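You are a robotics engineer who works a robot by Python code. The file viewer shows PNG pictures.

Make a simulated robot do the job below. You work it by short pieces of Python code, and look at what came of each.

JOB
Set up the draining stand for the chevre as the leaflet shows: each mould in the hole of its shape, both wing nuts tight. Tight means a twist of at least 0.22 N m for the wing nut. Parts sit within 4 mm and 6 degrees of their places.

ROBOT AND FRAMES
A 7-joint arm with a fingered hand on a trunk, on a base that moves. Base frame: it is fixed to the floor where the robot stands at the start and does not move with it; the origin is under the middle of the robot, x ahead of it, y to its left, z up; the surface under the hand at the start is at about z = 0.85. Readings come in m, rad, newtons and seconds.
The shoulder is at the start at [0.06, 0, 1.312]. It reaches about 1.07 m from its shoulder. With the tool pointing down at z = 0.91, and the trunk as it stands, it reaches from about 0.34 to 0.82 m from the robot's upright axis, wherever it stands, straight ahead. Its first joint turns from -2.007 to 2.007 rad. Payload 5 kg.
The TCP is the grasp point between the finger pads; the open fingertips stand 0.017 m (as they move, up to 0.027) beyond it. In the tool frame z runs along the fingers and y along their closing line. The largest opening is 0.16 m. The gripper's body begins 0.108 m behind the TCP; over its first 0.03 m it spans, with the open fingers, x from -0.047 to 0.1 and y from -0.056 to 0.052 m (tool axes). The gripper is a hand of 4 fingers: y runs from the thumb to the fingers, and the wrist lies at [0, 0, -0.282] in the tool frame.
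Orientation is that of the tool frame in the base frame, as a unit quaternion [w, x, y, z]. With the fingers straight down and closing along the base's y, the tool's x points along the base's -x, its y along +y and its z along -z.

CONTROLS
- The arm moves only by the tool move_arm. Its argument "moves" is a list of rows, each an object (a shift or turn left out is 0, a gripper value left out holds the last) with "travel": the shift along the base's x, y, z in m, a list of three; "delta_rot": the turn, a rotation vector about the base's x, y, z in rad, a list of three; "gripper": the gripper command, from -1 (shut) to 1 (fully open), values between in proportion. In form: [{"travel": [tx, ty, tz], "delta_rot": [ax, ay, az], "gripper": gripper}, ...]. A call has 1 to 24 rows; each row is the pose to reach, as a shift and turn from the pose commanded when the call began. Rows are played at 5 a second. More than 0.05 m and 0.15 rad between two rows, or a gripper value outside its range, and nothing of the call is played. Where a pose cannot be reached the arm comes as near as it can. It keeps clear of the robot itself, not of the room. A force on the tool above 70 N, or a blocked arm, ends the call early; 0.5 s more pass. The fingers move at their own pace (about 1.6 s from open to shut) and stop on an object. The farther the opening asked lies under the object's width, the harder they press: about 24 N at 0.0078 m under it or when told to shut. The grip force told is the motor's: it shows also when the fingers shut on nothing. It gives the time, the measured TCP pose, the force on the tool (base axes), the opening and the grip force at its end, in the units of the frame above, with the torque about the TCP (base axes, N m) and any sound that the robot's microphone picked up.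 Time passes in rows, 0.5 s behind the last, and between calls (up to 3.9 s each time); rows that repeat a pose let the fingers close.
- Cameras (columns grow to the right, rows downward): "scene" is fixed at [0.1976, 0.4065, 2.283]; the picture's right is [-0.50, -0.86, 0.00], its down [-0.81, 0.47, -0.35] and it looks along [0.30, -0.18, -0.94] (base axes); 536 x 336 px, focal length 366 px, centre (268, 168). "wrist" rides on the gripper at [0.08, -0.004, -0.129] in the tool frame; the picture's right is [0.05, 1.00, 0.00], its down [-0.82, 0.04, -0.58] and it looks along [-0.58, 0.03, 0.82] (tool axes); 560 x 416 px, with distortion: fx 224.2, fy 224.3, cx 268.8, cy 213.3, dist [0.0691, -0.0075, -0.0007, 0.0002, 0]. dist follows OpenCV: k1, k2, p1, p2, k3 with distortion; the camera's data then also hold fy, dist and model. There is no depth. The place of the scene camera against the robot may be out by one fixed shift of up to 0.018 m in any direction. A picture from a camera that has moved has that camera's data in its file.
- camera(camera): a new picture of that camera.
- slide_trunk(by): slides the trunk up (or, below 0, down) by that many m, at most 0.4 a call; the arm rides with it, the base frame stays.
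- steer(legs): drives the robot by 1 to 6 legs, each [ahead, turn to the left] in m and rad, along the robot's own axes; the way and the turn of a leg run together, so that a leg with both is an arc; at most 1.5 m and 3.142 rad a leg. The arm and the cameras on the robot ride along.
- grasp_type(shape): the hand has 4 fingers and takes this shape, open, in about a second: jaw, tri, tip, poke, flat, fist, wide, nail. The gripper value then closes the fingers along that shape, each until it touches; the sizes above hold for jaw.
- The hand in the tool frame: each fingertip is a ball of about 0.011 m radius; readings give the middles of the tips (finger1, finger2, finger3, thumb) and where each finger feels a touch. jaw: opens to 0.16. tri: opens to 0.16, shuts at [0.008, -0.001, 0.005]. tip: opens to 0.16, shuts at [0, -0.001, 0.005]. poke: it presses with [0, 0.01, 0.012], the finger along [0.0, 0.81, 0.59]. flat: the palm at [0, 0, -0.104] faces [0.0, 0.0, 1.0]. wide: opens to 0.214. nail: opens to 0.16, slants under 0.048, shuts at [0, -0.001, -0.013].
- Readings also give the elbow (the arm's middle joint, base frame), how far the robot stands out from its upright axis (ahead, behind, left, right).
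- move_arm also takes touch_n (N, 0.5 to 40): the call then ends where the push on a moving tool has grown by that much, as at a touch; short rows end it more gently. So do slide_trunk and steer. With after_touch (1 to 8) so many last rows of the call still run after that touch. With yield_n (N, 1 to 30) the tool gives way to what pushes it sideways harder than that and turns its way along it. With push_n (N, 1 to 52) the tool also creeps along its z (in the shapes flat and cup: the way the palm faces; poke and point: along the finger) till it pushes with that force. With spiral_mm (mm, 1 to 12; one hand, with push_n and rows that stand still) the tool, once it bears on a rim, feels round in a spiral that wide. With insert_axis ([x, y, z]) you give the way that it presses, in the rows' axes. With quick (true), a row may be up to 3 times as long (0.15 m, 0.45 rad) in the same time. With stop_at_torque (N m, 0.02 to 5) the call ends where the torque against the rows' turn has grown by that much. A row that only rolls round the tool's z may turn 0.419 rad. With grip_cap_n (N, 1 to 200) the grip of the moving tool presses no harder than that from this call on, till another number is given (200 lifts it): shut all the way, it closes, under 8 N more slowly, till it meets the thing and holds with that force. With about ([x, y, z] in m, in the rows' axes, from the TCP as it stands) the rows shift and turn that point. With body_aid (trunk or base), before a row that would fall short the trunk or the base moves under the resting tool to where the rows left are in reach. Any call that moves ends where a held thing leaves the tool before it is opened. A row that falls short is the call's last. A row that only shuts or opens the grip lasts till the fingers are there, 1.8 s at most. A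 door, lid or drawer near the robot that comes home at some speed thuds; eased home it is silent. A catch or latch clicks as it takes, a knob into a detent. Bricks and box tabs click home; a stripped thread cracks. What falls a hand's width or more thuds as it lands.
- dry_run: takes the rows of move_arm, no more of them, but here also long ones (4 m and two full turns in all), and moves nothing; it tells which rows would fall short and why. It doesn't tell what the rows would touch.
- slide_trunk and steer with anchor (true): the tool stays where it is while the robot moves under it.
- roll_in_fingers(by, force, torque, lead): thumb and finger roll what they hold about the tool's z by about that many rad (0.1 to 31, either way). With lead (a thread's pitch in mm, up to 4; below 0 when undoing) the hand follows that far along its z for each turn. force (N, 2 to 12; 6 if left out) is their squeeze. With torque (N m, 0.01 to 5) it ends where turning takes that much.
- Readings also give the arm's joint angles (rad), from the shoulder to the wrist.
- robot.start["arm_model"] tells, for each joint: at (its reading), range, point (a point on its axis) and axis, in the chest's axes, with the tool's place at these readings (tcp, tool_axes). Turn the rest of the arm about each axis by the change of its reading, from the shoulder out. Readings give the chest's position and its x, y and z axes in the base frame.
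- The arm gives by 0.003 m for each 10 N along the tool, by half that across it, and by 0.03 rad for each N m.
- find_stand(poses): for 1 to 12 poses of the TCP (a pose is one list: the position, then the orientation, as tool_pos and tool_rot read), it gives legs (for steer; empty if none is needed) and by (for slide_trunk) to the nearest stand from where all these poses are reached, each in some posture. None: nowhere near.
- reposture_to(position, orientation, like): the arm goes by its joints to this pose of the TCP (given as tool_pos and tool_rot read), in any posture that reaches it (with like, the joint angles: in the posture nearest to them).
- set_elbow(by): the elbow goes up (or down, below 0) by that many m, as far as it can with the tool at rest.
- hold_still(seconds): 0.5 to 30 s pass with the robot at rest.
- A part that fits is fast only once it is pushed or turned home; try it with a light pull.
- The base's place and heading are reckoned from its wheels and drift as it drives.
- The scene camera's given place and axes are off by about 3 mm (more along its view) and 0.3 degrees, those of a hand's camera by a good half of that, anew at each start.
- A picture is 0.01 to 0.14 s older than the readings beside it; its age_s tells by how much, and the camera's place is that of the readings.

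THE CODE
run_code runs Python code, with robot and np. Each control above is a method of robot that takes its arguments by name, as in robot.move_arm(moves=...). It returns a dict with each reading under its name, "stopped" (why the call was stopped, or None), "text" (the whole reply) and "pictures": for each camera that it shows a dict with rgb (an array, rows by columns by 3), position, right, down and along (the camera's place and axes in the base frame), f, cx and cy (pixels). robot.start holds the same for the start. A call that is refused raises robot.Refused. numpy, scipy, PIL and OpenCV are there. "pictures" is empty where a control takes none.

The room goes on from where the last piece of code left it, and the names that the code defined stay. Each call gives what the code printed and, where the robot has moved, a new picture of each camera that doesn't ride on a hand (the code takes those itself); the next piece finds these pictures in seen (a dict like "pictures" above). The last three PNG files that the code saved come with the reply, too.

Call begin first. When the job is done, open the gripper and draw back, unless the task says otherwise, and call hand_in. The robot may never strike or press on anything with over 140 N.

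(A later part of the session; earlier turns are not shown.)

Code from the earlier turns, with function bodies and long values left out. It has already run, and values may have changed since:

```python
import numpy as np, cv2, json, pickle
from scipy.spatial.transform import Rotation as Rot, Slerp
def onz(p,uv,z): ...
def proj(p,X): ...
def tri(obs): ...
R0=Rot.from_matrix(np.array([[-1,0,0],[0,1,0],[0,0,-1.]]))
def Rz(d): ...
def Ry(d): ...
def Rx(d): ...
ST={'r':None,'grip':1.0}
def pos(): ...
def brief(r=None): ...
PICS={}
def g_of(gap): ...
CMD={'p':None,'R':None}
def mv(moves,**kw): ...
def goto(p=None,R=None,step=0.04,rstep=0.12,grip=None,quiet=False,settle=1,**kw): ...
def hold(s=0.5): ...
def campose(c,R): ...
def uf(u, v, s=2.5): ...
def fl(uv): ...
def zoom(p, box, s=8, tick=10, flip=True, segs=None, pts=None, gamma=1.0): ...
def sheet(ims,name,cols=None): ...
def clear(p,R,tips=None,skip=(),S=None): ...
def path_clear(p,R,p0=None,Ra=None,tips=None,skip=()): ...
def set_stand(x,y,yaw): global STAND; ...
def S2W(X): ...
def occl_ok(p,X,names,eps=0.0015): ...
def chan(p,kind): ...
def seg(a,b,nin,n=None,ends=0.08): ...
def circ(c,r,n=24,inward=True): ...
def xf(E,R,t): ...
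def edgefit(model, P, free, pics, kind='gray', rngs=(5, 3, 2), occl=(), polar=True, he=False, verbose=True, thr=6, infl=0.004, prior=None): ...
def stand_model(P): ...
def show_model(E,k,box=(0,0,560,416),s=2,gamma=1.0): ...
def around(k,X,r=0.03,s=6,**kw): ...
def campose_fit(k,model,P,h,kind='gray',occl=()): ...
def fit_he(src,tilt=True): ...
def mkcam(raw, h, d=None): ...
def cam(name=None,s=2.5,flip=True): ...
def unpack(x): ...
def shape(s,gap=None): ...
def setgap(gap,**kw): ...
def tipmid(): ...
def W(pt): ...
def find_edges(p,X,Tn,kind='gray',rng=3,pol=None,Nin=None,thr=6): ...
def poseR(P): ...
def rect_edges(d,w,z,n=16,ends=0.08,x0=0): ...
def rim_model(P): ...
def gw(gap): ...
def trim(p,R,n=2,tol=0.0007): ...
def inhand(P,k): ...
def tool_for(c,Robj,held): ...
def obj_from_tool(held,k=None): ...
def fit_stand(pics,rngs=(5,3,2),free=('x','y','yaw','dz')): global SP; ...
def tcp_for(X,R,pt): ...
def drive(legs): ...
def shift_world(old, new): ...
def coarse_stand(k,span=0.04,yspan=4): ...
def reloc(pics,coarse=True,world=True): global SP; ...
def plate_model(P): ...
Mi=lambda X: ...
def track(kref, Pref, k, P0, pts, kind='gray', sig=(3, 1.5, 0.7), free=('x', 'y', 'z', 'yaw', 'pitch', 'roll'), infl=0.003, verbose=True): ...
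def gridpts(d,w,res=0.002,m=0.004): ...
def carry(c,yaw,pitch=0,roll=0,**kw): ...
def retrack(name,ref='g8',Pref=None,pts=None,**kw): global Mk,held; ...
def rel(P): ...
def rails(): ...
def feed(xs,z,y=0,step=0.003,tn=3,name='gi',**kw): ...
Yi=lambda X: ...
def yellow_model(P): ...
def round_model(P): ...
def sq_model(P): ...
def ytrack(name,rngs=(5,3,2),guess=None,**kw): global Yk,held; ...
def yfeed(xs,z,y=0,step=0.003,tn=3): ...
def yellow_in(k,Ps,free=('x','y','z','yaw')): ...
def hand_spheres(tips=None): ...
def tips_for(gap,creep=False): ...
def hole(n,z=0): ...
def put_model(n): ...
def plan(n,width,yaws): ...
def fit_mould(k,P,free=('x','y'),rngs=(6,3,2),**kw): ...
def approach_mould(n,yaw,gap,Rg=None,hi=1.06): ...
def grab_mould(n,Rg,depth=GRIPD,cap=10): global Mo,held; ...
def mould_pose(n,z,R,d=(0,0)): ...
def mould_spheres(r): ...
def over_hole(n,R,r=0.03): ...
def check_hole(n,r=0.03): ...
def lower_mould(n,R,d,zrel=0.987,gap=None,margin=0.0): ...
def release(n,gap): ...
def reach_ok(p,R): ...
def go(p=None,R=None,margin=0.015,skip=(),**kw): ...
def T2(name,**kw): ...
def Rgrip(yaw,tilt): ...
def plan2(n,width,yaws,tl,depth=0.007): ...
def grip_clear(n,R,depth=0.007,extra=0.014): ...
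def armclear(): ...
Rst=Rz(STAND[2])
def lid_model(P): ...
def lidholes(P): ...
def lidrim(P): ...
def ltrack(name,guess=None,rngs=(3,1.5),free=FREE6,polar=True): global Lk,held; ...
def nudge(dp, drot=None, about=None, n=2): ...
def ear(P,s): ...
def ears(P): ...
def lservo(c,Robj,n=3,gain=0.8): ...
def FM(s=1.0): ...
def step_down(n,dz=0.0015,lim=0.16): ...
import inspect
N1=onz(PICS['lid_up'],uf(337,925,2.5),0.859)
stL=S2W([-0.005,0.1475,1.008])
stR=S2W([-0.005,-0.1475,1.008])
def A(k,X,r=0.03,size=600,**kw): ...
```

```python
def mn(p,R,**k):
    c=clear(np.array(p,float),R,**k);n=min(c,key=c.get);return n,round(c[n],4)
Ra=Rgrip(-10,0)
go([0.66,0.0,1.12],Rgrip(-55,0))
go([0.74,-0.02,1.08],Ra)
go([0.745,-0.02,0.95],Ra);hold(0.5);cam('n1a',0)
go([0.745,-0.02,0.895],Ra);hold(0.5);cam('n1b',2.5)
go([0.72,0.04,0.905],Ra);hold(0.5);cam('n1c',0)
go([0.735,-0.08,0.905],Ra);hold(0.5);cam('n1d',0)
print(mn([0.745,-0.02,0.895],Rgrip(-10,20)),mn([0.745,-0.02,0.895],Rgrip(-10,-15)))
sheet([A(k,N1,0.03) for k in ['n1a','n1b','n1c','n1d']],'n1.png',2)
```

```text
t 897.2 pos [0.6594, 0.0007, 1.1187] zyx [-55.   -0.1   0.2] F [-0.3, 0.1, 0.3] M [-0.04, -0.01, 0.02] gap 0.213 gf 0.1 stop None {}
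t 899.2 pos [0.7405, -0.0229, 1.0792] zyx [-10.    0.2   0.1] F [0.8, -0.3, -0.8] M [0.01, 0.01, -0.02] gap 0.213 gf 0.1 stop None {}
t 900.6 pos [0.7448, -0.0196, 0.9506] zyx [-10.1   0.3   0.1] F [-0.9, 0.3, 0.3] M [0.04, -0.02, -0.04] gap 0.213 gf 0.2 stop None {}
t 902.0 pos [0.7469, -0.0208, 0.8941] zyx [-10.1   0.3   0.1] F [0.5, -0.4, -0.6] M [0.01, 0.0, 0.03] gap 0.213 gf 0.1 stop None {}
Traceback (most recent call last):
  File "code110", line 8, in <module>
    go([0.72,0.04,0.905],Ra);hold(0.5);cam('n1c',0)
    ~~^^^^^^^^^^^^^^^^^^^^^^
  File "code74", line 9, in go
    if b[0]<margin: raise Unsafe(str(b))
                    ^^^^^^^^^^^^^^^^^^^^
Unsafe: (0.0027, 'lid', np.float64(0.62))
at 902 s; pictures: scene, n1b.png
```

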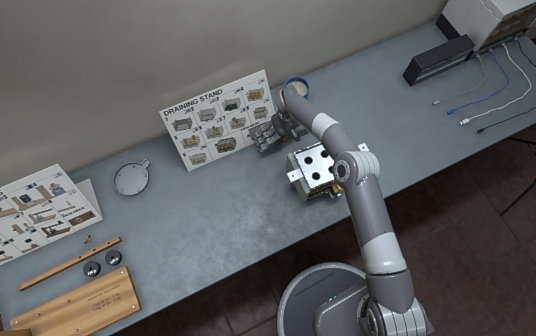

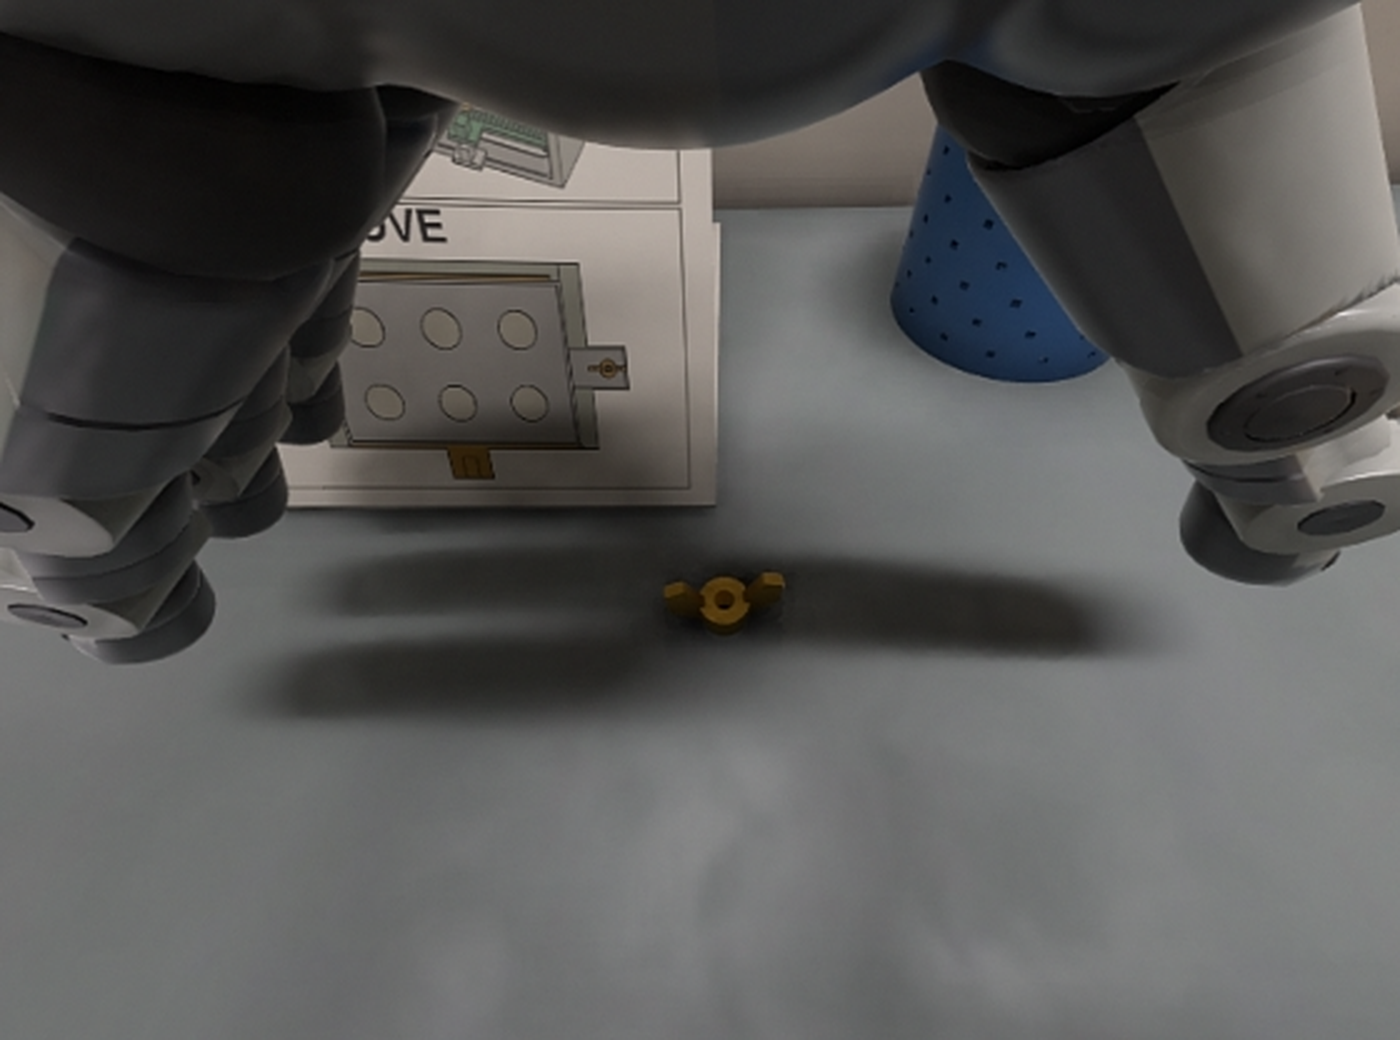

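```python
for p,R in [([0.75,0.05,0.90],Ra),([0.74,-0.09,0.90],Ra),([0.745,-0.02,0.885],Rgrip(-10,15)),([0.745,-0.02,0.895],Rgrip(-10,-15)),([0.77,-0.1,0.90],Ra)]:
    print(p,mn(p,R),reach_ok(np.array(p),R))
go([0.752,0.04,0.90],Ra);hold(0.5);cam('n1c',0)
go([0.742,-0.09,0.90],Ra);hold(0.5);cam('n1d',0)
sheet([A(k,N1,0.03,gamma=0.7) for k in ['n1a','n1b','n1c','n1d']],'n1.png',2)
```

```text
[0.75, 0.05, 0.9] ('leaflet', 0.0253) (True, 'every row is in reach')
[0.74, -0.09, 0.9] ('leaflet', 0.0274) (True, 'every row is in reach')
[0.745, -0.02, 0.885] ('leaflet', 0.0122) (False, 'would fall short: row 1 (row 1: the arm is stretched; short by 0.005 m and 0.14 rad; no clear posture reaches the last pose from here; it does with the base 0.1 m ahead and 0.0 to the left; it does with the tool turned by [-0.087, -0.524, 0.0] rad about the base axes; with body_aid the robot looks for a place from which the rows are in reach)')
[0.745, -0.02, 0.895] ('lid', -0.0144) (True, 'every row is in reach')
[0.77, -0.1, 0.9] ('leaflet', 0.0017) (False, 'would fall short: row 1 (row 1: the arm is stretched; short by 0.013 m and 0.0 rad; the last pose is in reach with the trunk moved by -0.05 m; with body_aid the robot looks for a place from which the rows are in reach)')
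t 903.4 pos [0.7517, 0.0382, 0.9] zyx [-10.1   0.2   0.1] F [-0.7, -0.2, 0.3] M [0.03, -0.01, -0.02] gap 0.213 gf 0.1 stop None {}
t 905.2 pos [0.7444, -0.0907, 0.9025] zyx [-10.1   0.2   0.2] F [-0.3, -1.2, 0.4] M [-0.02, 0.03, -0.02] gap 0.213 gf 0.1 stop None {}
at 906 s; pictures: scene, n1.png
```

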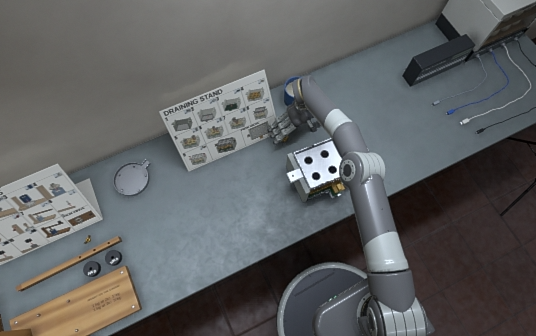

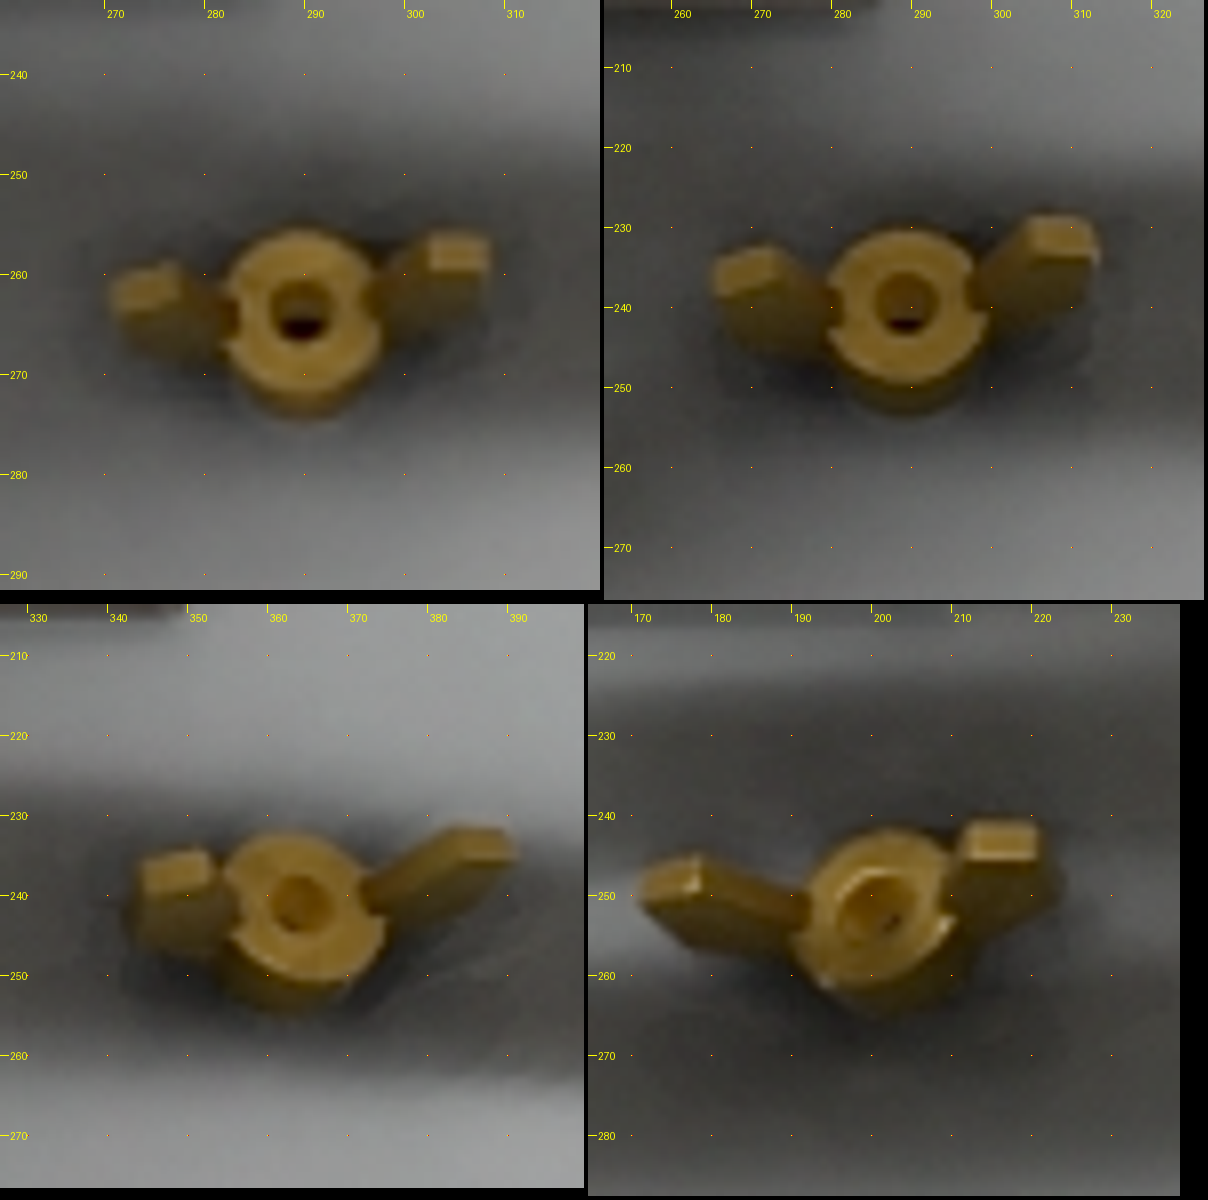

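```python
def T1(name,**kw):
    X,res=tri([(PICS[k],fl(np.array(v,float))) for k,v in kw.items()])
    print(name,X,[list(r) for r in np.round(res,1).tolist()]); return X
print(fl(np.array([100.,100.])),uf(100,100,1))
h=T1('hole',n1a=(289.7,263.7),n1b=(289.4,239.5),n1c=(364.4,241.1),n1d=(200.9,251.25))
wl=T1('L',n1a=(274.2,261.6),n1b=(269.25,235.5),n1c=(348.75,237.1),n1d=(175.1,247.9))
wr=T1('R',n1a=(305.5,257.8),n1b=(308.75,230.9),n1c=(386.9,233.6),n1d=(216.25,243.1))
print(np.linalg.norm(wl-wr),np.degrees(np.arctan2(*(wl-wr)[[1,0]])),(wl+wr)/2-h)
k='n1b'
for nm,uv,z in [('hubL',(279.5,240),h[2]),('hubR',(299,239.5),h[2]),('hubT',(289.4,230.3),h[2]),('hubB',(289.4,249.6),h[2]),('holeL',(285.3,239.5),h[2]),('holeR',(293.5,239.5),h[2]),('wLout',(265.2,236),wl[2]),('wLin',(273.2,234.7),wl[2]),('wRin',(304.5,230.7),wl[2]),('wRout',(313,231),wl[2])]:
    X=onz(PICS[k],fl(np.array(uv,float)),z);print(nm,np.round((X-h)*1000,1),np.round(np.linalg.norm((X-h)[:2])*1000,1))
for z in [0.850,0.851,0.852,0.853]:
    X=onz(PICS[k],fl(np.array((289.4,253.6))),z);print(z,np.round((X-h)*1000,1))
```

```text
[459. 315.] [459. 315.]
hole [ 0.7455 -0.0211  0.8607] [[-0.1, 0.7], [0.0, -0.4], [0.0, 0.3], [0.2, -0.8]]
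L [ 0.7456 -0.0062  0.8715] [[0.0, 0.8], [-0.1, -0.3], [-0.1, 0.4], [0.2, -1.0]]
R [ 0.7454 -0.0359  0.8714] [[0.4, 0.6], [-0.1, -0.6], [-0.3, 0.8], [-0.1, -0.9]]
0.02967349135396469 89.60730842121217 [0.     0.0001 0.0107]
hubL [0.9 7.7 0. ] 7.7
hubR [-0.6 -7.5  0. ] 7.6
hubT [ 8.3 -1.1  0. ] 8.4
hubB [-8.  1.  0.] 8.0
holeL [0.7 3.1 0. ] 3.2
holeR [-0.1 -3.3  0. ] 3.3
wLout [ 0.4 17.9 10.7] 17.9
wLin [ 0.7 12.  10.7] 12.0
wRin [  0.9 -11.6  10.7] 11.7
wRout [ -0.1 -17.9  10.7] 17.9
0.85 [ -6.8   0.9 -10.7]
0.851 [-7.2  0.9 -9.7]
0.852 [-7.6  1.  -8.7]
0.853 [-8.   1.  -7.7]
at 906 s; pictures: none, as the robot has not moved
```

```python
N1=np.array([0.7455,-0.0211,0.8527])
for yaw in (-0.4,-180.4):
    R=Rgrip(yaw,0);p=tcp_for([N1[0],N1[1],0.873],R,[0,-0.001,0])
    for creep in (False,True):
        c=clear(p,R,tips=tips_for(0.046,creep));print(yaw,creep,sorted([(round(v,4),k) for k,v in c.items()])[:4])
    print(reach_ok(p,R))
# clearance at the right stud for various pinches
def lidclear(gap,h,yaw,tilt_out=0,side=-1,off=(0,0),creep=False):
    st=S2W([-0.005,side*0.1475,0.994+h])
    G=Rot.from_rotvec(Rst.apply([-side*np.radians(tilt_out),0,0]))
    R=G*Rgrip(yaw,0);p=tcp_for(st,R,[off[0],-0.001+off[1],0.005])
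    c=clear(p,R,tips=tips_for(gap,creep),skip=('studL','studR'));n=min(c,key=c.get);return round(c[n]*1000,1),n
for nm,gap,h,tl,off,cr in [('wingtips',0.036,0.029,0,(0,0),True),('wingtips low',0.036,0.018,0,(0,0),True),('hub',0.015,0.026,0,(0,0),True),('onewing',0.003,0.028,0,(0.014,0),True),('onewing-',0.003,0.028,0,(-0.014,0),True),('fork0',0.008,0.017,0,(0,0),False),('fork12',0.008,0.017,12,(0,0),False),('fork20',0.008,0.017,20,(0,0),False)]:
    print(nm,[lidclear(gap,h,y,tl,off=off,creep=cr)[0] for y in range(-10,-371,-15)])
```

```text
-0.4 False [(0.004, 'table'), (0.0194, 'lid'), (0.0228, 'standB'), (0.0267, 'standL')]
-0.4 True [(0.004, 'table'), (0.0192, 'leaflet'), (0.0194, 'lid'), (0.0228, 'standB')]
(True, 'every row is in reach')
-180.4 False [(0.004, 'table'), (0.0293, 'leaflet'), (0.0445, 'blue'), (0.0582, 'standL')]
-180.4 True [(0.004, 'table'), (0.0293, 'leaflet'), (0.0557, 'blue'), (0.0582, 'standL')]
(True, 'every row is in reach')
wingtips [-8.0, -8.0, -8.0, -8.0, -8.0, -3.4, 7.2, 15.0, 7.7, 1.5, -3.0, -5.5, -6.3, -5.5, -3.0, 1.4, 7.6, 14.9, 7.4, -3.3, -8.0, -8.0, -8.0, -8.0, -8.0]
wingtips low [-19.0, -19.0, -19.0, -19.0, -17.0, -6.5, 4.6, 9.5, 4.8, -2.4, -7.1, -9.9, -10.0, -9.9, -7.1, -2.5, 4.7, 9.5, 4.8, -6.3, -17.0, -19.0, -19.0, -19.0, -19.0]
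hub [-11.0, -11.0, -11.0, -11.0, -11.0, -5.0, 6.6, 15.0, 12.4, 7.6, 4.2, 2.2, 1.6, 2.2, 4.2, 7.6, 12.3, 15.0, 6.8, -4.8, -11.0, -11.0, -11.0, -11.0, -11.0]
onewing [-9.0, -9.0, -9.0, -9.0, -9.0, -0.8, 14.9, 17.0, 17.0, 17.0, 13.8, 9.7, 6.7, 4.8, 3.4, 2.9, 3.6, 5.6, 6.2, -6.4, -9.0, -9.0, -9.0, -9.0, -9.0]
onewing- [-9.0, -9.0, -9.0, -9.0, -9.0, -6.5, 6.1, 5.7, 3.6, 2.9, 3.4, 4.8, 6.7, 9.7, 13.8, 17.0, 17.0, 17.0, 15.1, -0.7, -9.0, -9.0, -9.0, -9.0, -9.0]
fork0 [-4.3, -3.6, -1.4, -1.0, 6.0, 6.0, 6.0, 6.0, 6.0, 3.7, -0.0, -2.2, -2.9, -2.2, -0.1, 3.7, 6.0, 6.0, 6.0, 6.0, 6.0, -1.0, -1.4, -3.6, -4.3]
fork12 [1.9, 2.6, 3.1, 3.7, 4.4, 5.3, 6.2, 5.3, 4.6, 3.9, 3.4, 3.1, 3.0, 3.1, 3.4, 3.9, 4.6, 5.3, 6.2, 5.3, 4.4, 3.7, 3.1, 2.6, 1.9]
fork20 [0.7, 0.9, 1.4, 2.4, 3.6, 5.0, 6.5, 5.1, 3.8, 2.7, 1.9, 1.4, 1.2, 1.4, 1.9, 2.7, 3.8, 5.1, 6.5, 5.0, 3.6, 2.4, 1.5, 0.9, 0.7]
at 906 s; pictures: scene
```

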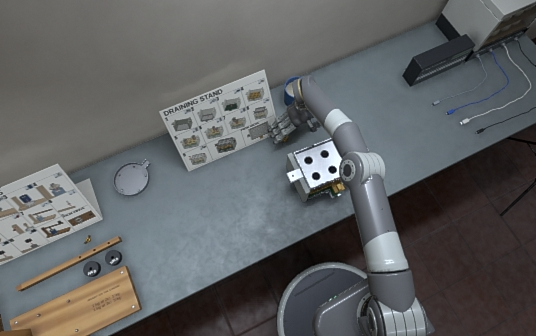

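```python
go([0.745,-0.06,1.00],Ra)
go([0.745,-0.021,1.06],Rgrip(-0.4,0))
shape('tip',0.048);hold(0.5);brief();print(ST['r']['fingertips'])
Rn=Rgrip(-0.4,0);pn=tcp_for([N1[0],N1[1],0.873],Rn,[0,-0.001,0])
go(pn+[0,0,0.03],Rn);print(trim(pn+[0,0,0.03],Rn));hold(0.5);cam('n1e',2.5)
print(ST['r']['fingertips'])
```

```text
t 907.0 pos [0.7465, -0.0605, 1.0022] zyx [-10.1   0.2   0.1] F [-0.1, -0.4, -0.7] M [0.03, 0.01, 0.0] gap 0.213 gf 0.1 stop None {}
t 907.9 pos [0.7456, -0.0201, 1.0603] zyx [-0.6  0.1  0. ] F [0.2, 0.7, -0.3] M [0.02, 0.01, -0.01] gap 0.213 gf 0.1 stop None {}
t 912.2 pos [0.7455, -0.0202, 1.0602] zyx [-0.6  0.1  0.1] F [-0.3, 0.5, 0.2] M [0.01, 0.0, -0.02] gap 0.0476 gf 0.0 stop None {}
[[0.0298, 0.1236, -0.0153], [-0.0003, 0.0339, 0.0056], [-0.0299, 0.1252, -0.0142], [0.0008, -0.0382, 0.0045]]
t 913.5 pos [0.7452, -0.0188, 0.9027] zyx [-0.7  0.1  0.1] F [-0.5, 0.2, -0.2] M [0.01, -0.01, 0.0] gap 0.0476 gf 0.2 stop None {}
[-0.0024  0.0005  0.0004]
[[0.0298, 0.1236, -0.0153], [-0.0003, 0.0339, 0.0056], [-0.0299, 0.1252, -0.0142], [0.0008, -0.0382, 0.0045]]
at 916 s; pictures: scene, n1e.png
```

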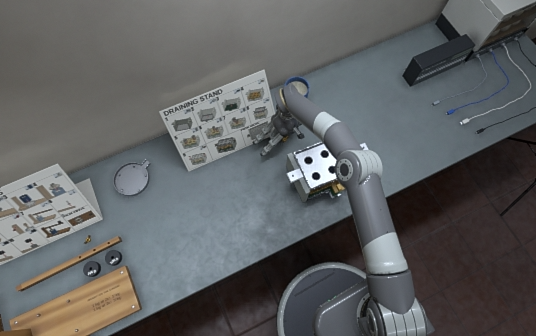

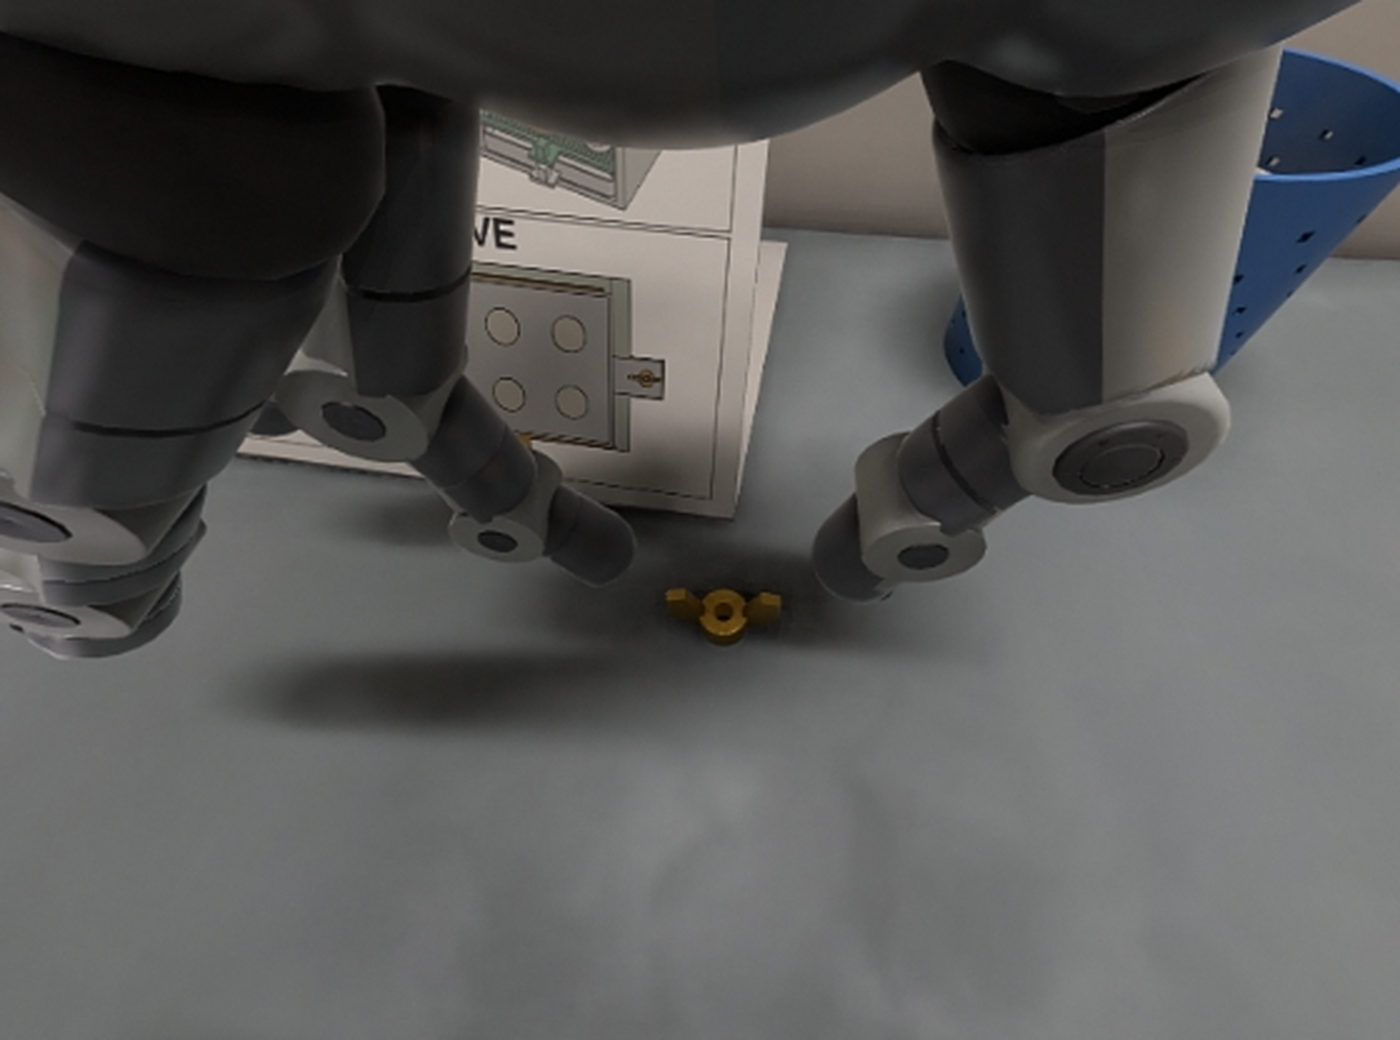

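```python
import cv2
from scipy.optimize import minimize, least_squares
from PIL import Image, ImageDraw
NS=dict(rh=0.008,hh=0.008,t=0.0018,ro=0.018,ri=0.012,hw=0.019,zl=0.011,rl=0.018,zb=0.002)
def nut_parts(S):
    a=np.linspace(0,2*np.pi,28,endpoint=False)
    hub=np.vstack([np.c_[S['rh']*np.cos(a),S['rh']*np.sin(a),np.full(28,z)] for z in (0,S['hh'])])
    prof=[(0.0062,S['hh']),(S['ri'],S['hw']),(S['ro'],S['hw']),(S['rl'],S['zl']),(0.007,S['zb'])]
    ws=[np.array([[s*r,t,z] for r,z in prof for t in(-S['t'],S['t'])]) for s in(1,-1)]
    return [hub]+ws
def nutR(P): return Rz(P['yaw'])*Ry(P.get('pitch',0))*Rx(P.get('roll',0))
def gold(k,b):
    im=PICS[k]['rgb'][b[1]:b[3],b[0]:b[2]].astype(float)
    g=(im[...,0]-im[...,2])/(im[...,0]+im[...,2]+10)
    bg=np.median(g)
    return np.clip((g-bg)/(0.5-bg),0,1)
def nbox(k,P,r=0.027):
    c=np.array([P['x'],P['y'],P['z']])+nutR(P).apply([0,0,0.009])
    uv=proj(PICS[k],c[None])[0];d=np.linalg.norm(c-PICS[k]['position']);w=r/d*224*1.25
    return [int(max(0,uv[0]-w)),int(max(0,uv[1]-w)),int(min(560,uv[0]+w)),int(min(416,uv[1]+w))]
def nsil(k,P,S,b,ss=6):
    m=np.zeros(((b[3]-b[1])*ss,(b[2]-b[0])*ss),np.uint8);R=nutR(P);c=np.array([P['x'],P['y'],P['z']])
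    for V in nut_parts(S):
        uv=(proj(PICS[k],R.apply(V)+c)-[b[0],b[1]]+0.5)*ss-0.5
        cv2.fillConvexPoly(m,cv2.convexHull((uv*16).astype(np.int32)),255,cv2.LINE_AA,4)
    m=cv2.resize(m.astype(np.float32)/255,(b[2]-b[0],b[3]-b[1]),interpolation=cv2.INTER_AREA)
    return cv2.GaussianBlur(m,(0,0),0.8)
print(proj(PICS['n1b'],np.array([[0.7455,-0.0211,0.8607]])))
Pn=dict(x=0.7455,y=-0.0211,z=0.8527,yaw=89.6,pitch=0,roll=0)
ks=['n1a','n1b','n1c','n1d','n1e','lid_dn','earL1','lid_up']
ims=[]
for k in ks:
    b=nbox(k,Pn);g=gold(k,b);m=nsil(k,Pn,NS,b)
    ims.append(Image.fromarray((np.dstack([g,m,m*0])*255).astype(np.uint8)[::-1,::-1]).resize((350,350),Image.BICUBIC))
sheet(ims,'sil.png',4)
```

```text
[[269.6405 175.0911]]
at 916 s; pictures: sil.png
```

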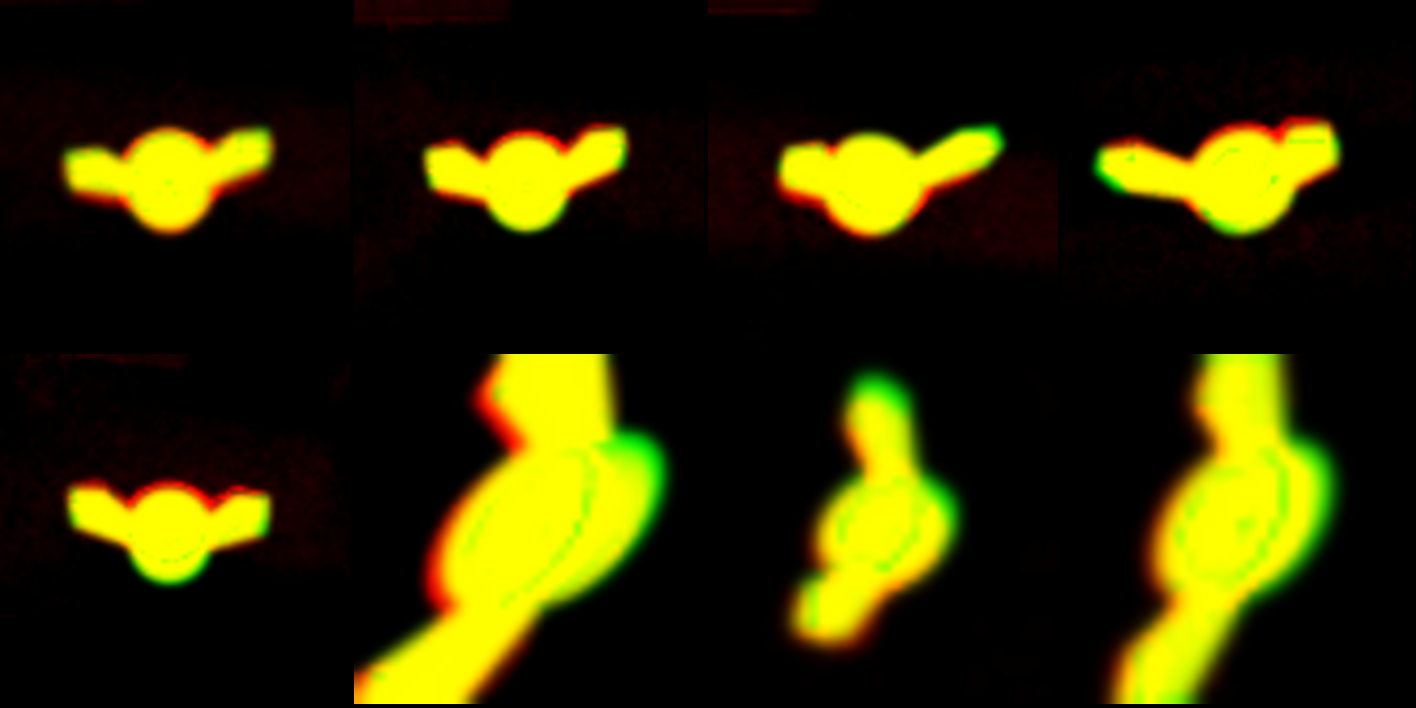

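```python
def nutfit(ks,P,free=('x','y','yaw'),S=None,verbose=True,prior=None,r=0.027):
    S=S or NS;P=dict(P);bs={k:nbox(k,P,r) for k in ks};gs={k:gold(k,bs[k]) for k in ks}
    sc=np.array([0.001 if f in 'xyz' else 3. for f in free]);x0=np.array([P[f] for f in free])
    def res(x):
        Q=dict(P,**dict(zip(free,x0+x*sc)))
        rr=[(nsil(k,Q,S,bs[k])-gs[k]).ravel() for k in ks]
        if prior: rr.append(np.array([(Q[f]-v)/s for f,(v,s) in prior.items()]))
        return np.concatenate(rr)
    x=np.zeros(len(free))
    for it in range(14):
        r0=res(x);J=np.array([(res(x+0.15*e)-res(x-0.15*e))/0.3 for e in np.eye(len(x))]).T
        dx=np.linalg.lstsq(J,-r0,rcond=None)[0];dx=np.clip(dx,-1.5,1.5);x+=dx
        if np.abs(dx).max()<0.02: break
    Q=dict(P,**dict(zip(free,x0+x*sc)))
    if verbose: print({f:round(float(v),4 if f in 'xyz' else 1) for f,v in Q.items()},'res',round(float((res(x)**2).sum()/len(ks)),1))
    return Q
def nshow(ks,P,name='sil.png',size=400):
    ims=[]
    for k in ks:
        Q=P[k] if k in P else P
        b=nbox(k,Q,0.032);m=nsil(k,Q,NS,b);s=size/(b[2]-b[0])
        im=PICS[k]['rgb'][b[1]:b[3],b[0]:b[2]].astype(np.float32)/255;im=(im/np.percentile(im,99.5)).clip(0,1)**0.75
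        im=(cv2.resize(im,None,fx=s,fy=s,interpolation=cv2.INTER_CUBIC).clip(0,1)*255).astype(np.uint8).copy()
        mm=(cv2.resize(m,(im.shape[1],im.shape[0]),interpolation=cv2.INTER_CUBIC)>0.5).astype(np.uint8)
        cv2.drawContours(im,cv2.findContours(mm,cv2.RETR_LIST,cv2.CHAIN_APPROX_NONE)[0],-1,(0,255,255),1)
        ims.append(Image.fromarray(im[::-1,::-1]))
    sheet(ims,name,min(3,len(ims)))
def ntool(P,k):
    t,R=PICS[k]['tool_pos'],PICS[k]['tool_R'];c=R.inv().apply(np.array([P['x'],P['y'],P['z']])-t)
    return np.round(c*1000,1),np.round((R.inv()*nutR(P)).as_euler('ZYX',degrees=True),1)
Pn=nutfit(['n1a','n1b','n1c','n1d','n1e'],Pn,('x','y','z','yaw'))
for k in ['n1a','n1b','n1c','n1d','n1e']: Q=nutfit([k],Pn)
go(pn+[0,0,0.012],Rn,margin=0.005,step=0.01);hold(0.5);cam('n1f',0);Q=nutfit(['n1f'],Pn);print(ntool(Q,'n1f'))
nshow(['n1b','n1c','n1f'],Pn)
```

```text
{'x': 0.7457, 'y': -0.021, 'z': 0.8528, 'yaw': 88.9, 'pitch': 0.0, 'roll': 0.0} res 46.7
{'x': 0.7452, 'y': -0.0211, 'z': 0.8528, 'yaw': 90.0, 'pitch': 0.0, 'roll': 0.0} res 23.6
{'x': 0.7458, 'y': -0.021, 'z': 0.8528, 'yaw': 89.7, 'pitch': 0.0, 'roll': 0.0} res 46.7
{'x': 0.7449, 'y': -0.0203, 'z': 0.8528, 'yaw': 88.9, 'pitch': 0.0, 'roll': 0.0} res 36.5
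{'x': 0.746, 'y': -0.0212, 'z': 0.8528, 'yaw': 89.6, 'pitch': 0.0, 'roll': 0.0} res 39.5
{'x': 0.7465, 'y': -0.0208, 'z': 0.8528, 'yaw': 90.1, 'pitch': 0.0, 'roll': 0.0} res 39.6
t 916.9 pos [0.7457, -0.0206, 0.8864] zyx [-0.6  0.1  0.1] F [-0.2, 0.2, 0.3] M [-0.01, -0.01, 0.0] gap 0.0476 gf 0.0 stop None {}
{'x': 0.7455, 'y': -0.0213, 'z': 0.8528, 'yaw': 89.7, 'pitch': 0.0, 'roll': 0.0} res 59.9
(array([ 0.3, -0.6, 33.7]), array([ 89.7,  -0.1, 179.9]))
at 917 s; pictures: scene, sil.png
```

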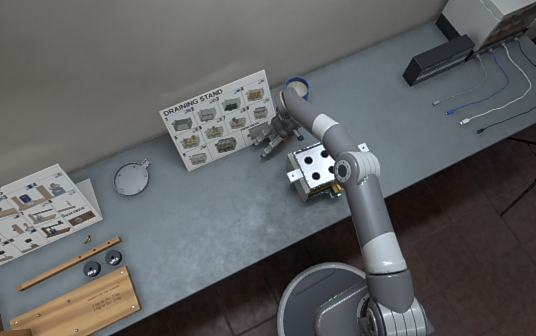

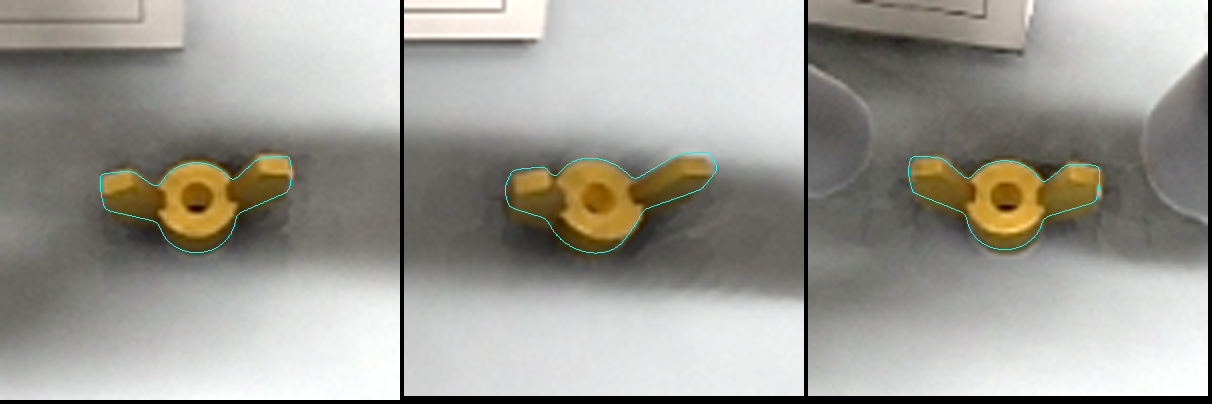

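```python
go(pn,Rn,margin=0.002,step=0.004,touch_n=4);hold(0.5);cam('n1g',0);Q=nutfit(['n1g'],Pn);print(ntool(Q,'n1g'));brief()
b=around('n1g',N1+[0,0,0.01],0.06);b=[int(v) for v in b]
tips=np.array(ST['r']['fingertips'])
zoom(PICS['n1g'],b,s=6,gamma=0.7).save('z.png')
print(tips)
```

```text
t 918.9 pos [0.7448, -0.0205, 0.8753] zyx [-0.6  0.1  0.1] F [-0.3, 0.2, -0.1] M [0.01, 0.0, -0.04] gap 0.0476 gf 0.0 stop None {}
{'x': 0.7453, 'y': -0.021, 'z': 0.8528, 'yaw': 89.2, 'pitch': 0.0, 'roll': 0.0} res 81.8
(array([-0.6, -0.6, 22.5]), array([ 90.2,  -0.1, 179.9]))
t 919.4 pos [0.7447, -0.0204, 0.8753] zyx [-0.6  0.1  0.1] F [-0.7, -0.8, -0.2] M [0.07, 0.0, 0.03] gap 0.0476 gf 0.1 stop None {}
[[ 0.0298  0.1236 -0.0153]
 [-0.0003  0.0339  0.0056]
 [-0.0299  0.1252 -0.0142]
 [ 0.0008 -0.0382  0.0045]]
at 919 s; pictures: scene, z.png
```

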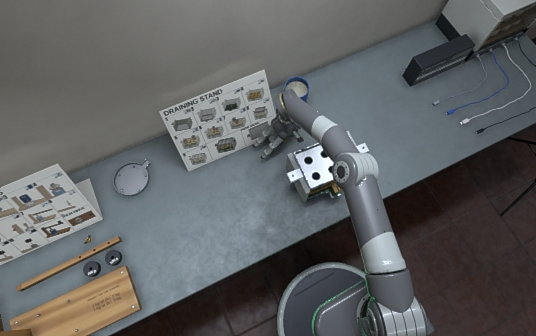

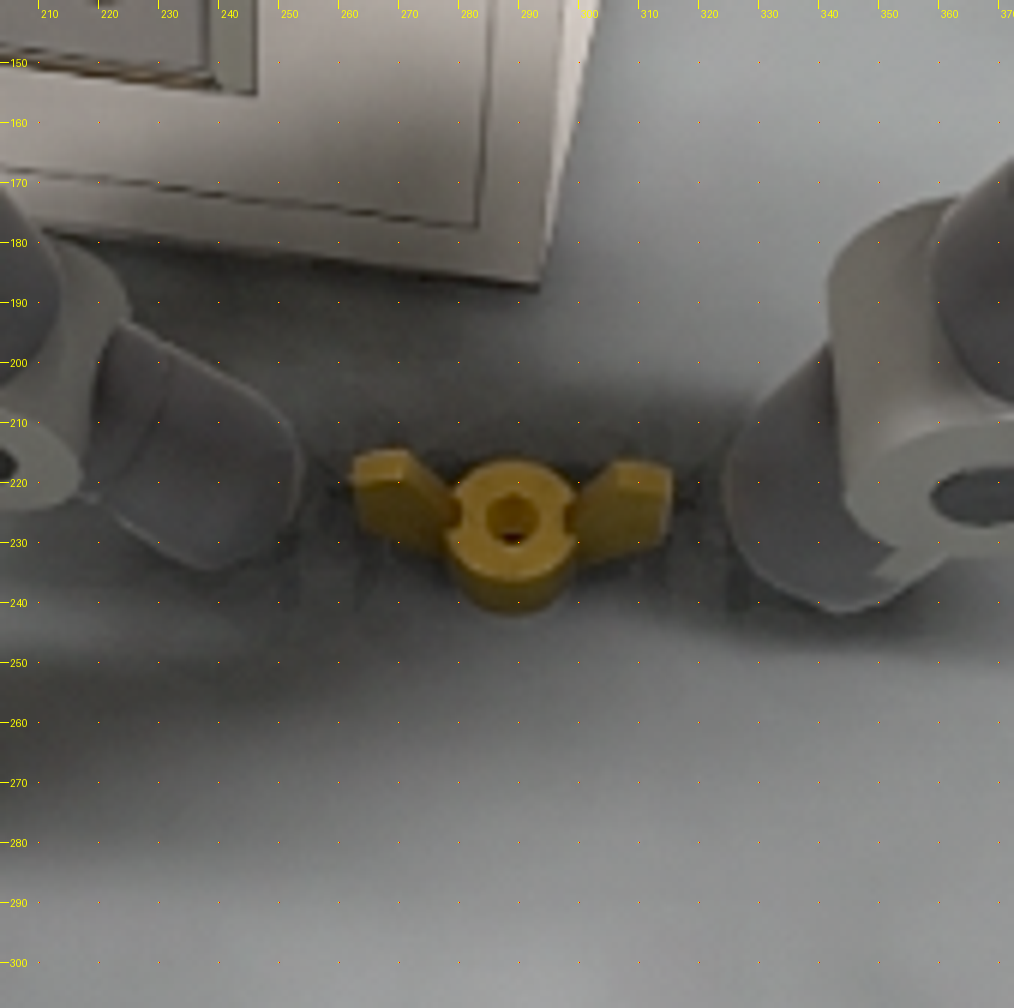

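```python
nudge([0.0007,0,-0.0022]);hold(0.5);brief();cam('n1g',0);Q=nutfit(['n1g'],Pn);print(ntool(Q,'n1g'))
mv([{'gripper':g_of(0.040)}]*2,grip_cap_n=7);brief()
mv([{'gripper':-1}]*4,grip_cap_n=7);brief();print(ST['r']['fingertips'])
hold(0.5);cam('n1h',0);Q=nutfit(['n1h'],Pn);print(ntool(Q,'n1h'))
def Z(k,X,r=0.05,s=6,name='z.png',gamma=0.7,**kw):
    b=[int(v) for v in around(k,X,r)];im=zoom(PICS[k],b,s=s,gamma=gamma,**kw)
    if name: im.save(name)
    return im
Z('n1h',N1+[0,0,0.01]);
```

```text
t 920.4 pos [0.7474, -0.021, 0.8712] zyx [-0.6  0.1  0.1] F [0.2, 0.7, -0.6] M [0.0, 0.02, 0.0] gap 0.0476 gf 0.0 stop None {}
{'x': 0.746, 'y': -0.0209, 'z': 0.8528, 'yaw': 88.9, 'pitch': 0.0, 'roll': 0.0} res 75.9
(array([ 1.3,  0.1, 18.4]), array([ 90.5,  -0.1, 179.9]))
t 921.8 pos [0.7474, -0.021, 0.8712] zyx [-0.6  0.1  0.1] F [-0.2, -0.4, 0.5] M [0.04, 0.03, 0.0] gap 0.0411 gf 0.2 stop None {}
t 923.3 pos [0.7474, -0.021, 0.8711] zyx [-0.6  0.1  0.1] F [1.4, 0.8, 0.5] M [0.0, 0.02, 0.01] gap 0.0332 gf 7.3 stop None {'touch': [None, [0.0, 0.0167, 0.0057], None, [0.0003, -0.0189, 0.0038]]}
[[0.0306, 0.1046, 0.0], [-0.0011, 0.0247, 0.0055], [-0.0295, 0.109, -0.0021], [0.0001, -0.0289, 0.0044]]
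{'x': 0.7462, 'y': -0.0218, 'z': 0.8528, 'yaw': 87.4, 'pitch': 0.0, 'roll': 0.0} res 92.2
(array([ 1.2, -0.8, 18.3]), array([ 92.1,  -0.1, 179.9]))
at 924 s; pictures: scene, z.png
```

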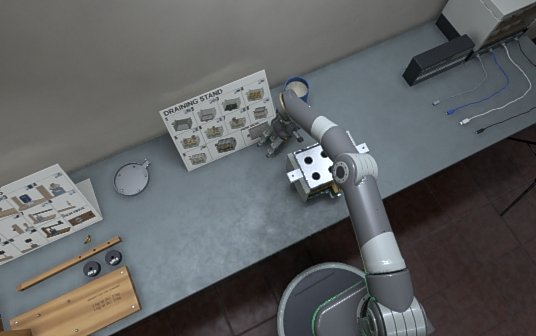

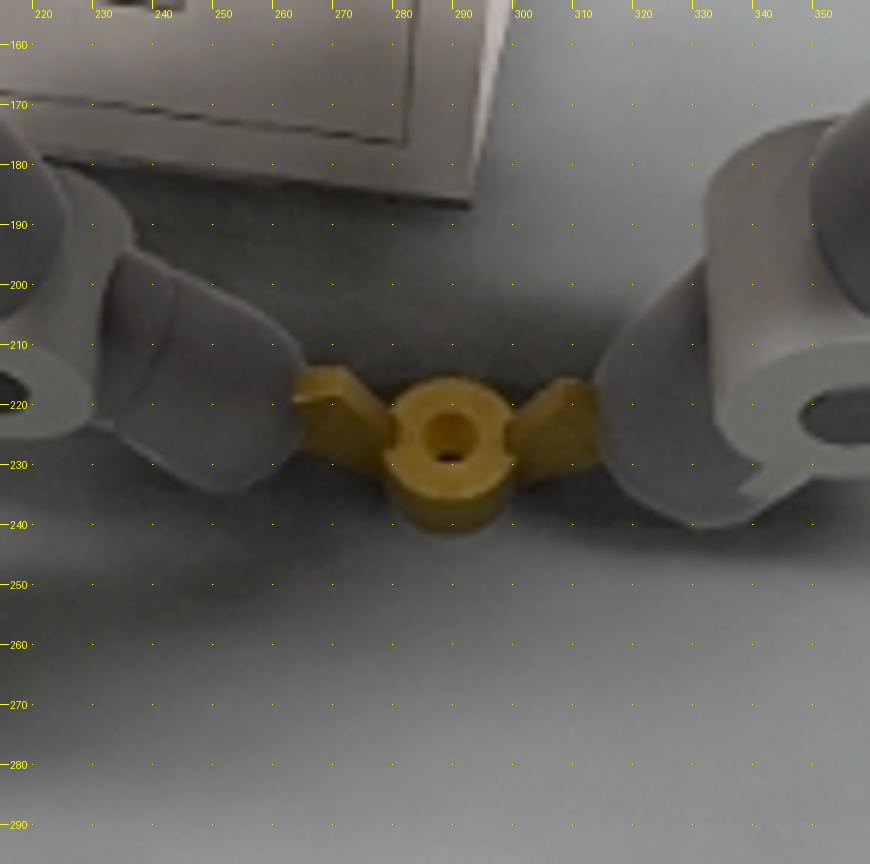

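```python
goto(CMD['p']+[0,0,0.024],step=0.008);hold(0.5);cam('n1i',0)
heldN=inhand(Q,'n1h')
Q2=nutfit(['n1i'],obj_from_tool(heldN,'n1i'),('x','y','yaw'));print(ntool(Q2,'n1i'))
Q2=nutfit(['n1i'],Q2,('x','y','z','yaw','pitch','roll'));print(ntool(Q2,'n1i'))
brief();print(ST['r']['fingertips'])
Z('n1i',pos()+[0,0,-0.01]);
```

```text
t 925.0 pos [0.7467, -0.0219, 0.8946] zyx [-0.6 -0.   0.1] F [0.6, -0.3, 0.0] M [0.02, -0.01, -0.03] gap 0.0332 gf 7.2 stop None {'touch': [None, [-0.0001, 0.0171, 0.0066], None, [0.0002, -0.0192, 0.0038]]}
{'x': 0.7458, 'y': -0.0226, 'z': 0.8758, 'yaw': 87.7, 'pitch': 0.0, 'roll': 0.0} res 59.9
(array([ 0.9, -0.9, 18.3]), array([ 91.7,  -0.1, 179.9]))
{'x': 0.7469, 'y': -0.0228, 'z': 0.8734, 'yaw': 87.0, 'pitch': 1.5, 'roll': 0.7} res 56.8
(array([-0.3, -1.1, 20.7]), array([  92.5,   -1.6, -179.4]))
t 925.5 pos [0.7467, -0.0218, 0.8941] zyx [-0.6  0.1  0.1] F [0.0, -0.7, -0.9] M [0.02, -0.04, 0.01] gap 0.0332 gf 6.8 stop None {'touch': [None, [-0.0002, 0.017, 0.006], None, [0.0003, -0.0188, 0.004]]}
[[0.0306, 0.0936, 0.0054], [-0.0011, 0.0247, 0.0055], [-0.0304, 0.0954, 0.0044], [0.0001, -0.0289, 0.0044]]
at 926 s; pictures: scene, z.png
```

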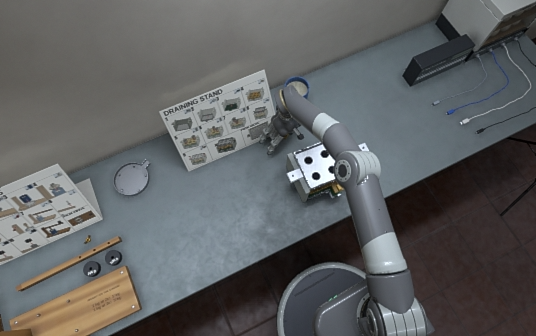

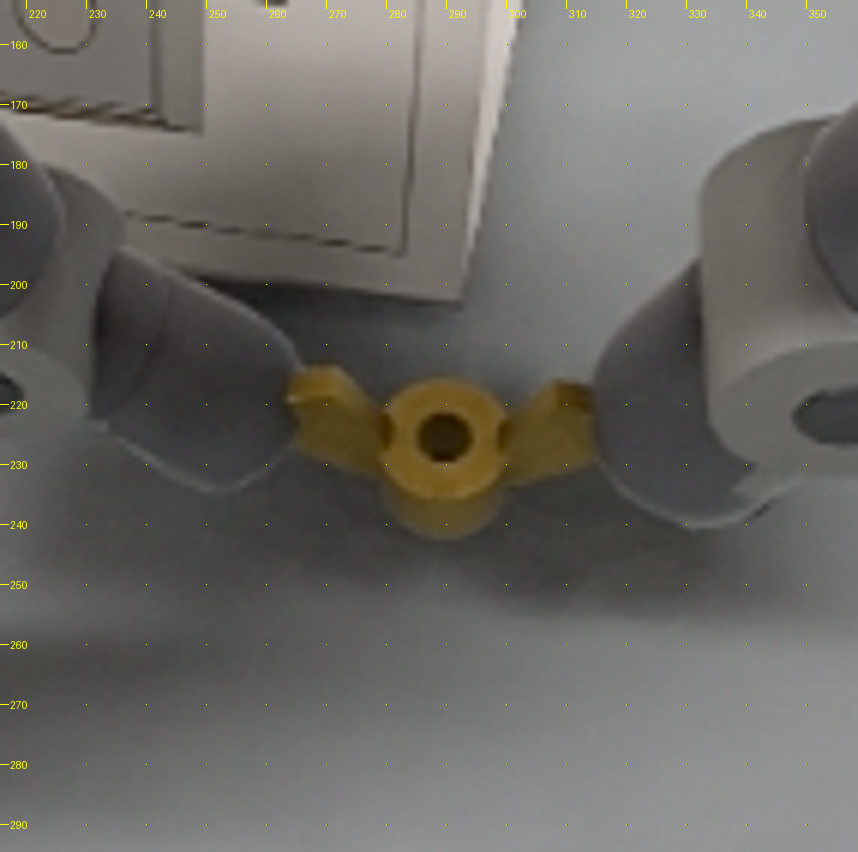

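```python
heldN=(np.array([0.0009,-0.0009,0.0183]),Rz(91.8)*Rx(180))
go([0.746,-0.021,1.08],Rn,margin=0.012,step=0.025)
go([0.66,-0.20,1.10],Rgrip(-50,0),step=0.03)
Rs=Rgrip(STAND[2]-90,0)
go(stR+[0,0,0.08],Rs,step=0.03);hold(0.5);cam('sR1',0)
go(stR+Rst.apply([0,-0.025,0.04]),Rs,step=0.02,margin=0.008);hold(0.5);cam('sR2',2.5)
brief()
Q=nutfit(['sR2'],obj_from_tool(heldN,'sR2'),('x','y','yaw'));print(ntool(Q,'sR2'))
```

```text
t 927.8 pos [0.745, -0.0201, 1.0809] zyx [-0.6  0.1  0.1] F [-0.2, -0.8, -0.7] M [0.01, -0.03, 0.02] gap 0.0332 gf 7.0 stop None {'touch': [None, [-0.0002, 0.0168, 0.0047], None, [0.0006, -0.0195, 0.0035]]}
t 930.1 pos [0.6595, -0.1998, 1.1012] zyx [-50.1  -0.1  -0.2] F [0.4, 1.0, 0.1] M [0.04, -0.04, -0.02] gap 0.0323 gf 6.6 stop None {'touch': [None, [-0.0008, 0.018, 0.006], None, [0.0005, -0.0182, 0.0035]]}
t 932.2 pos [0.5028, -0.2169, 1.0891] zyx [-100.1    0.    -0. ] F [0.7, -0.6, -0.1] M [0.01, 0.03, -0.01] gap 0.0323 gf 7.4 stop None {'touch': [None, [0.0004, 0.0183, 0.0061], None, [0.0003, -0.0183, 0.0048]]}
t 933.8 pos [0.4979, -0.24, 1.0499] zyx [-100.     0.2    0. ] F [-0.1, -0.2, 0.4] M [0.0, -0.01, 0.02] gap 0.0323 gf 7.0 stop None {'touch': [None, [-0.0009, 0.018, 0.006], None, [0.0004, -0.0174, 0.0039]]}
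t 934.3 pos [0.4982, -0.2404, 1.0496] zyx [-100.     0.2    0. ] F [-0.5, 0.4, -0.6] M [0.02, 0.01, 0.01] gap 0.0323 gf 7.2 stop None {'touch': [None, [-0.0003, 0.0188, 0.0062], None, [0.0003, -0.0179, 0.0038]]}
{'x': 0.4977, 'y': -0.2389, 'z': 1.0313, 'yaw': -9.8, 'pitch': 0.2, 'roll': -0.0} res 72.6
(array([ 1.4, -0.7, 18.3]), array([ 89.8,   0. , 180. ]))
at 934 s; pictures: scene, sR2.png
```

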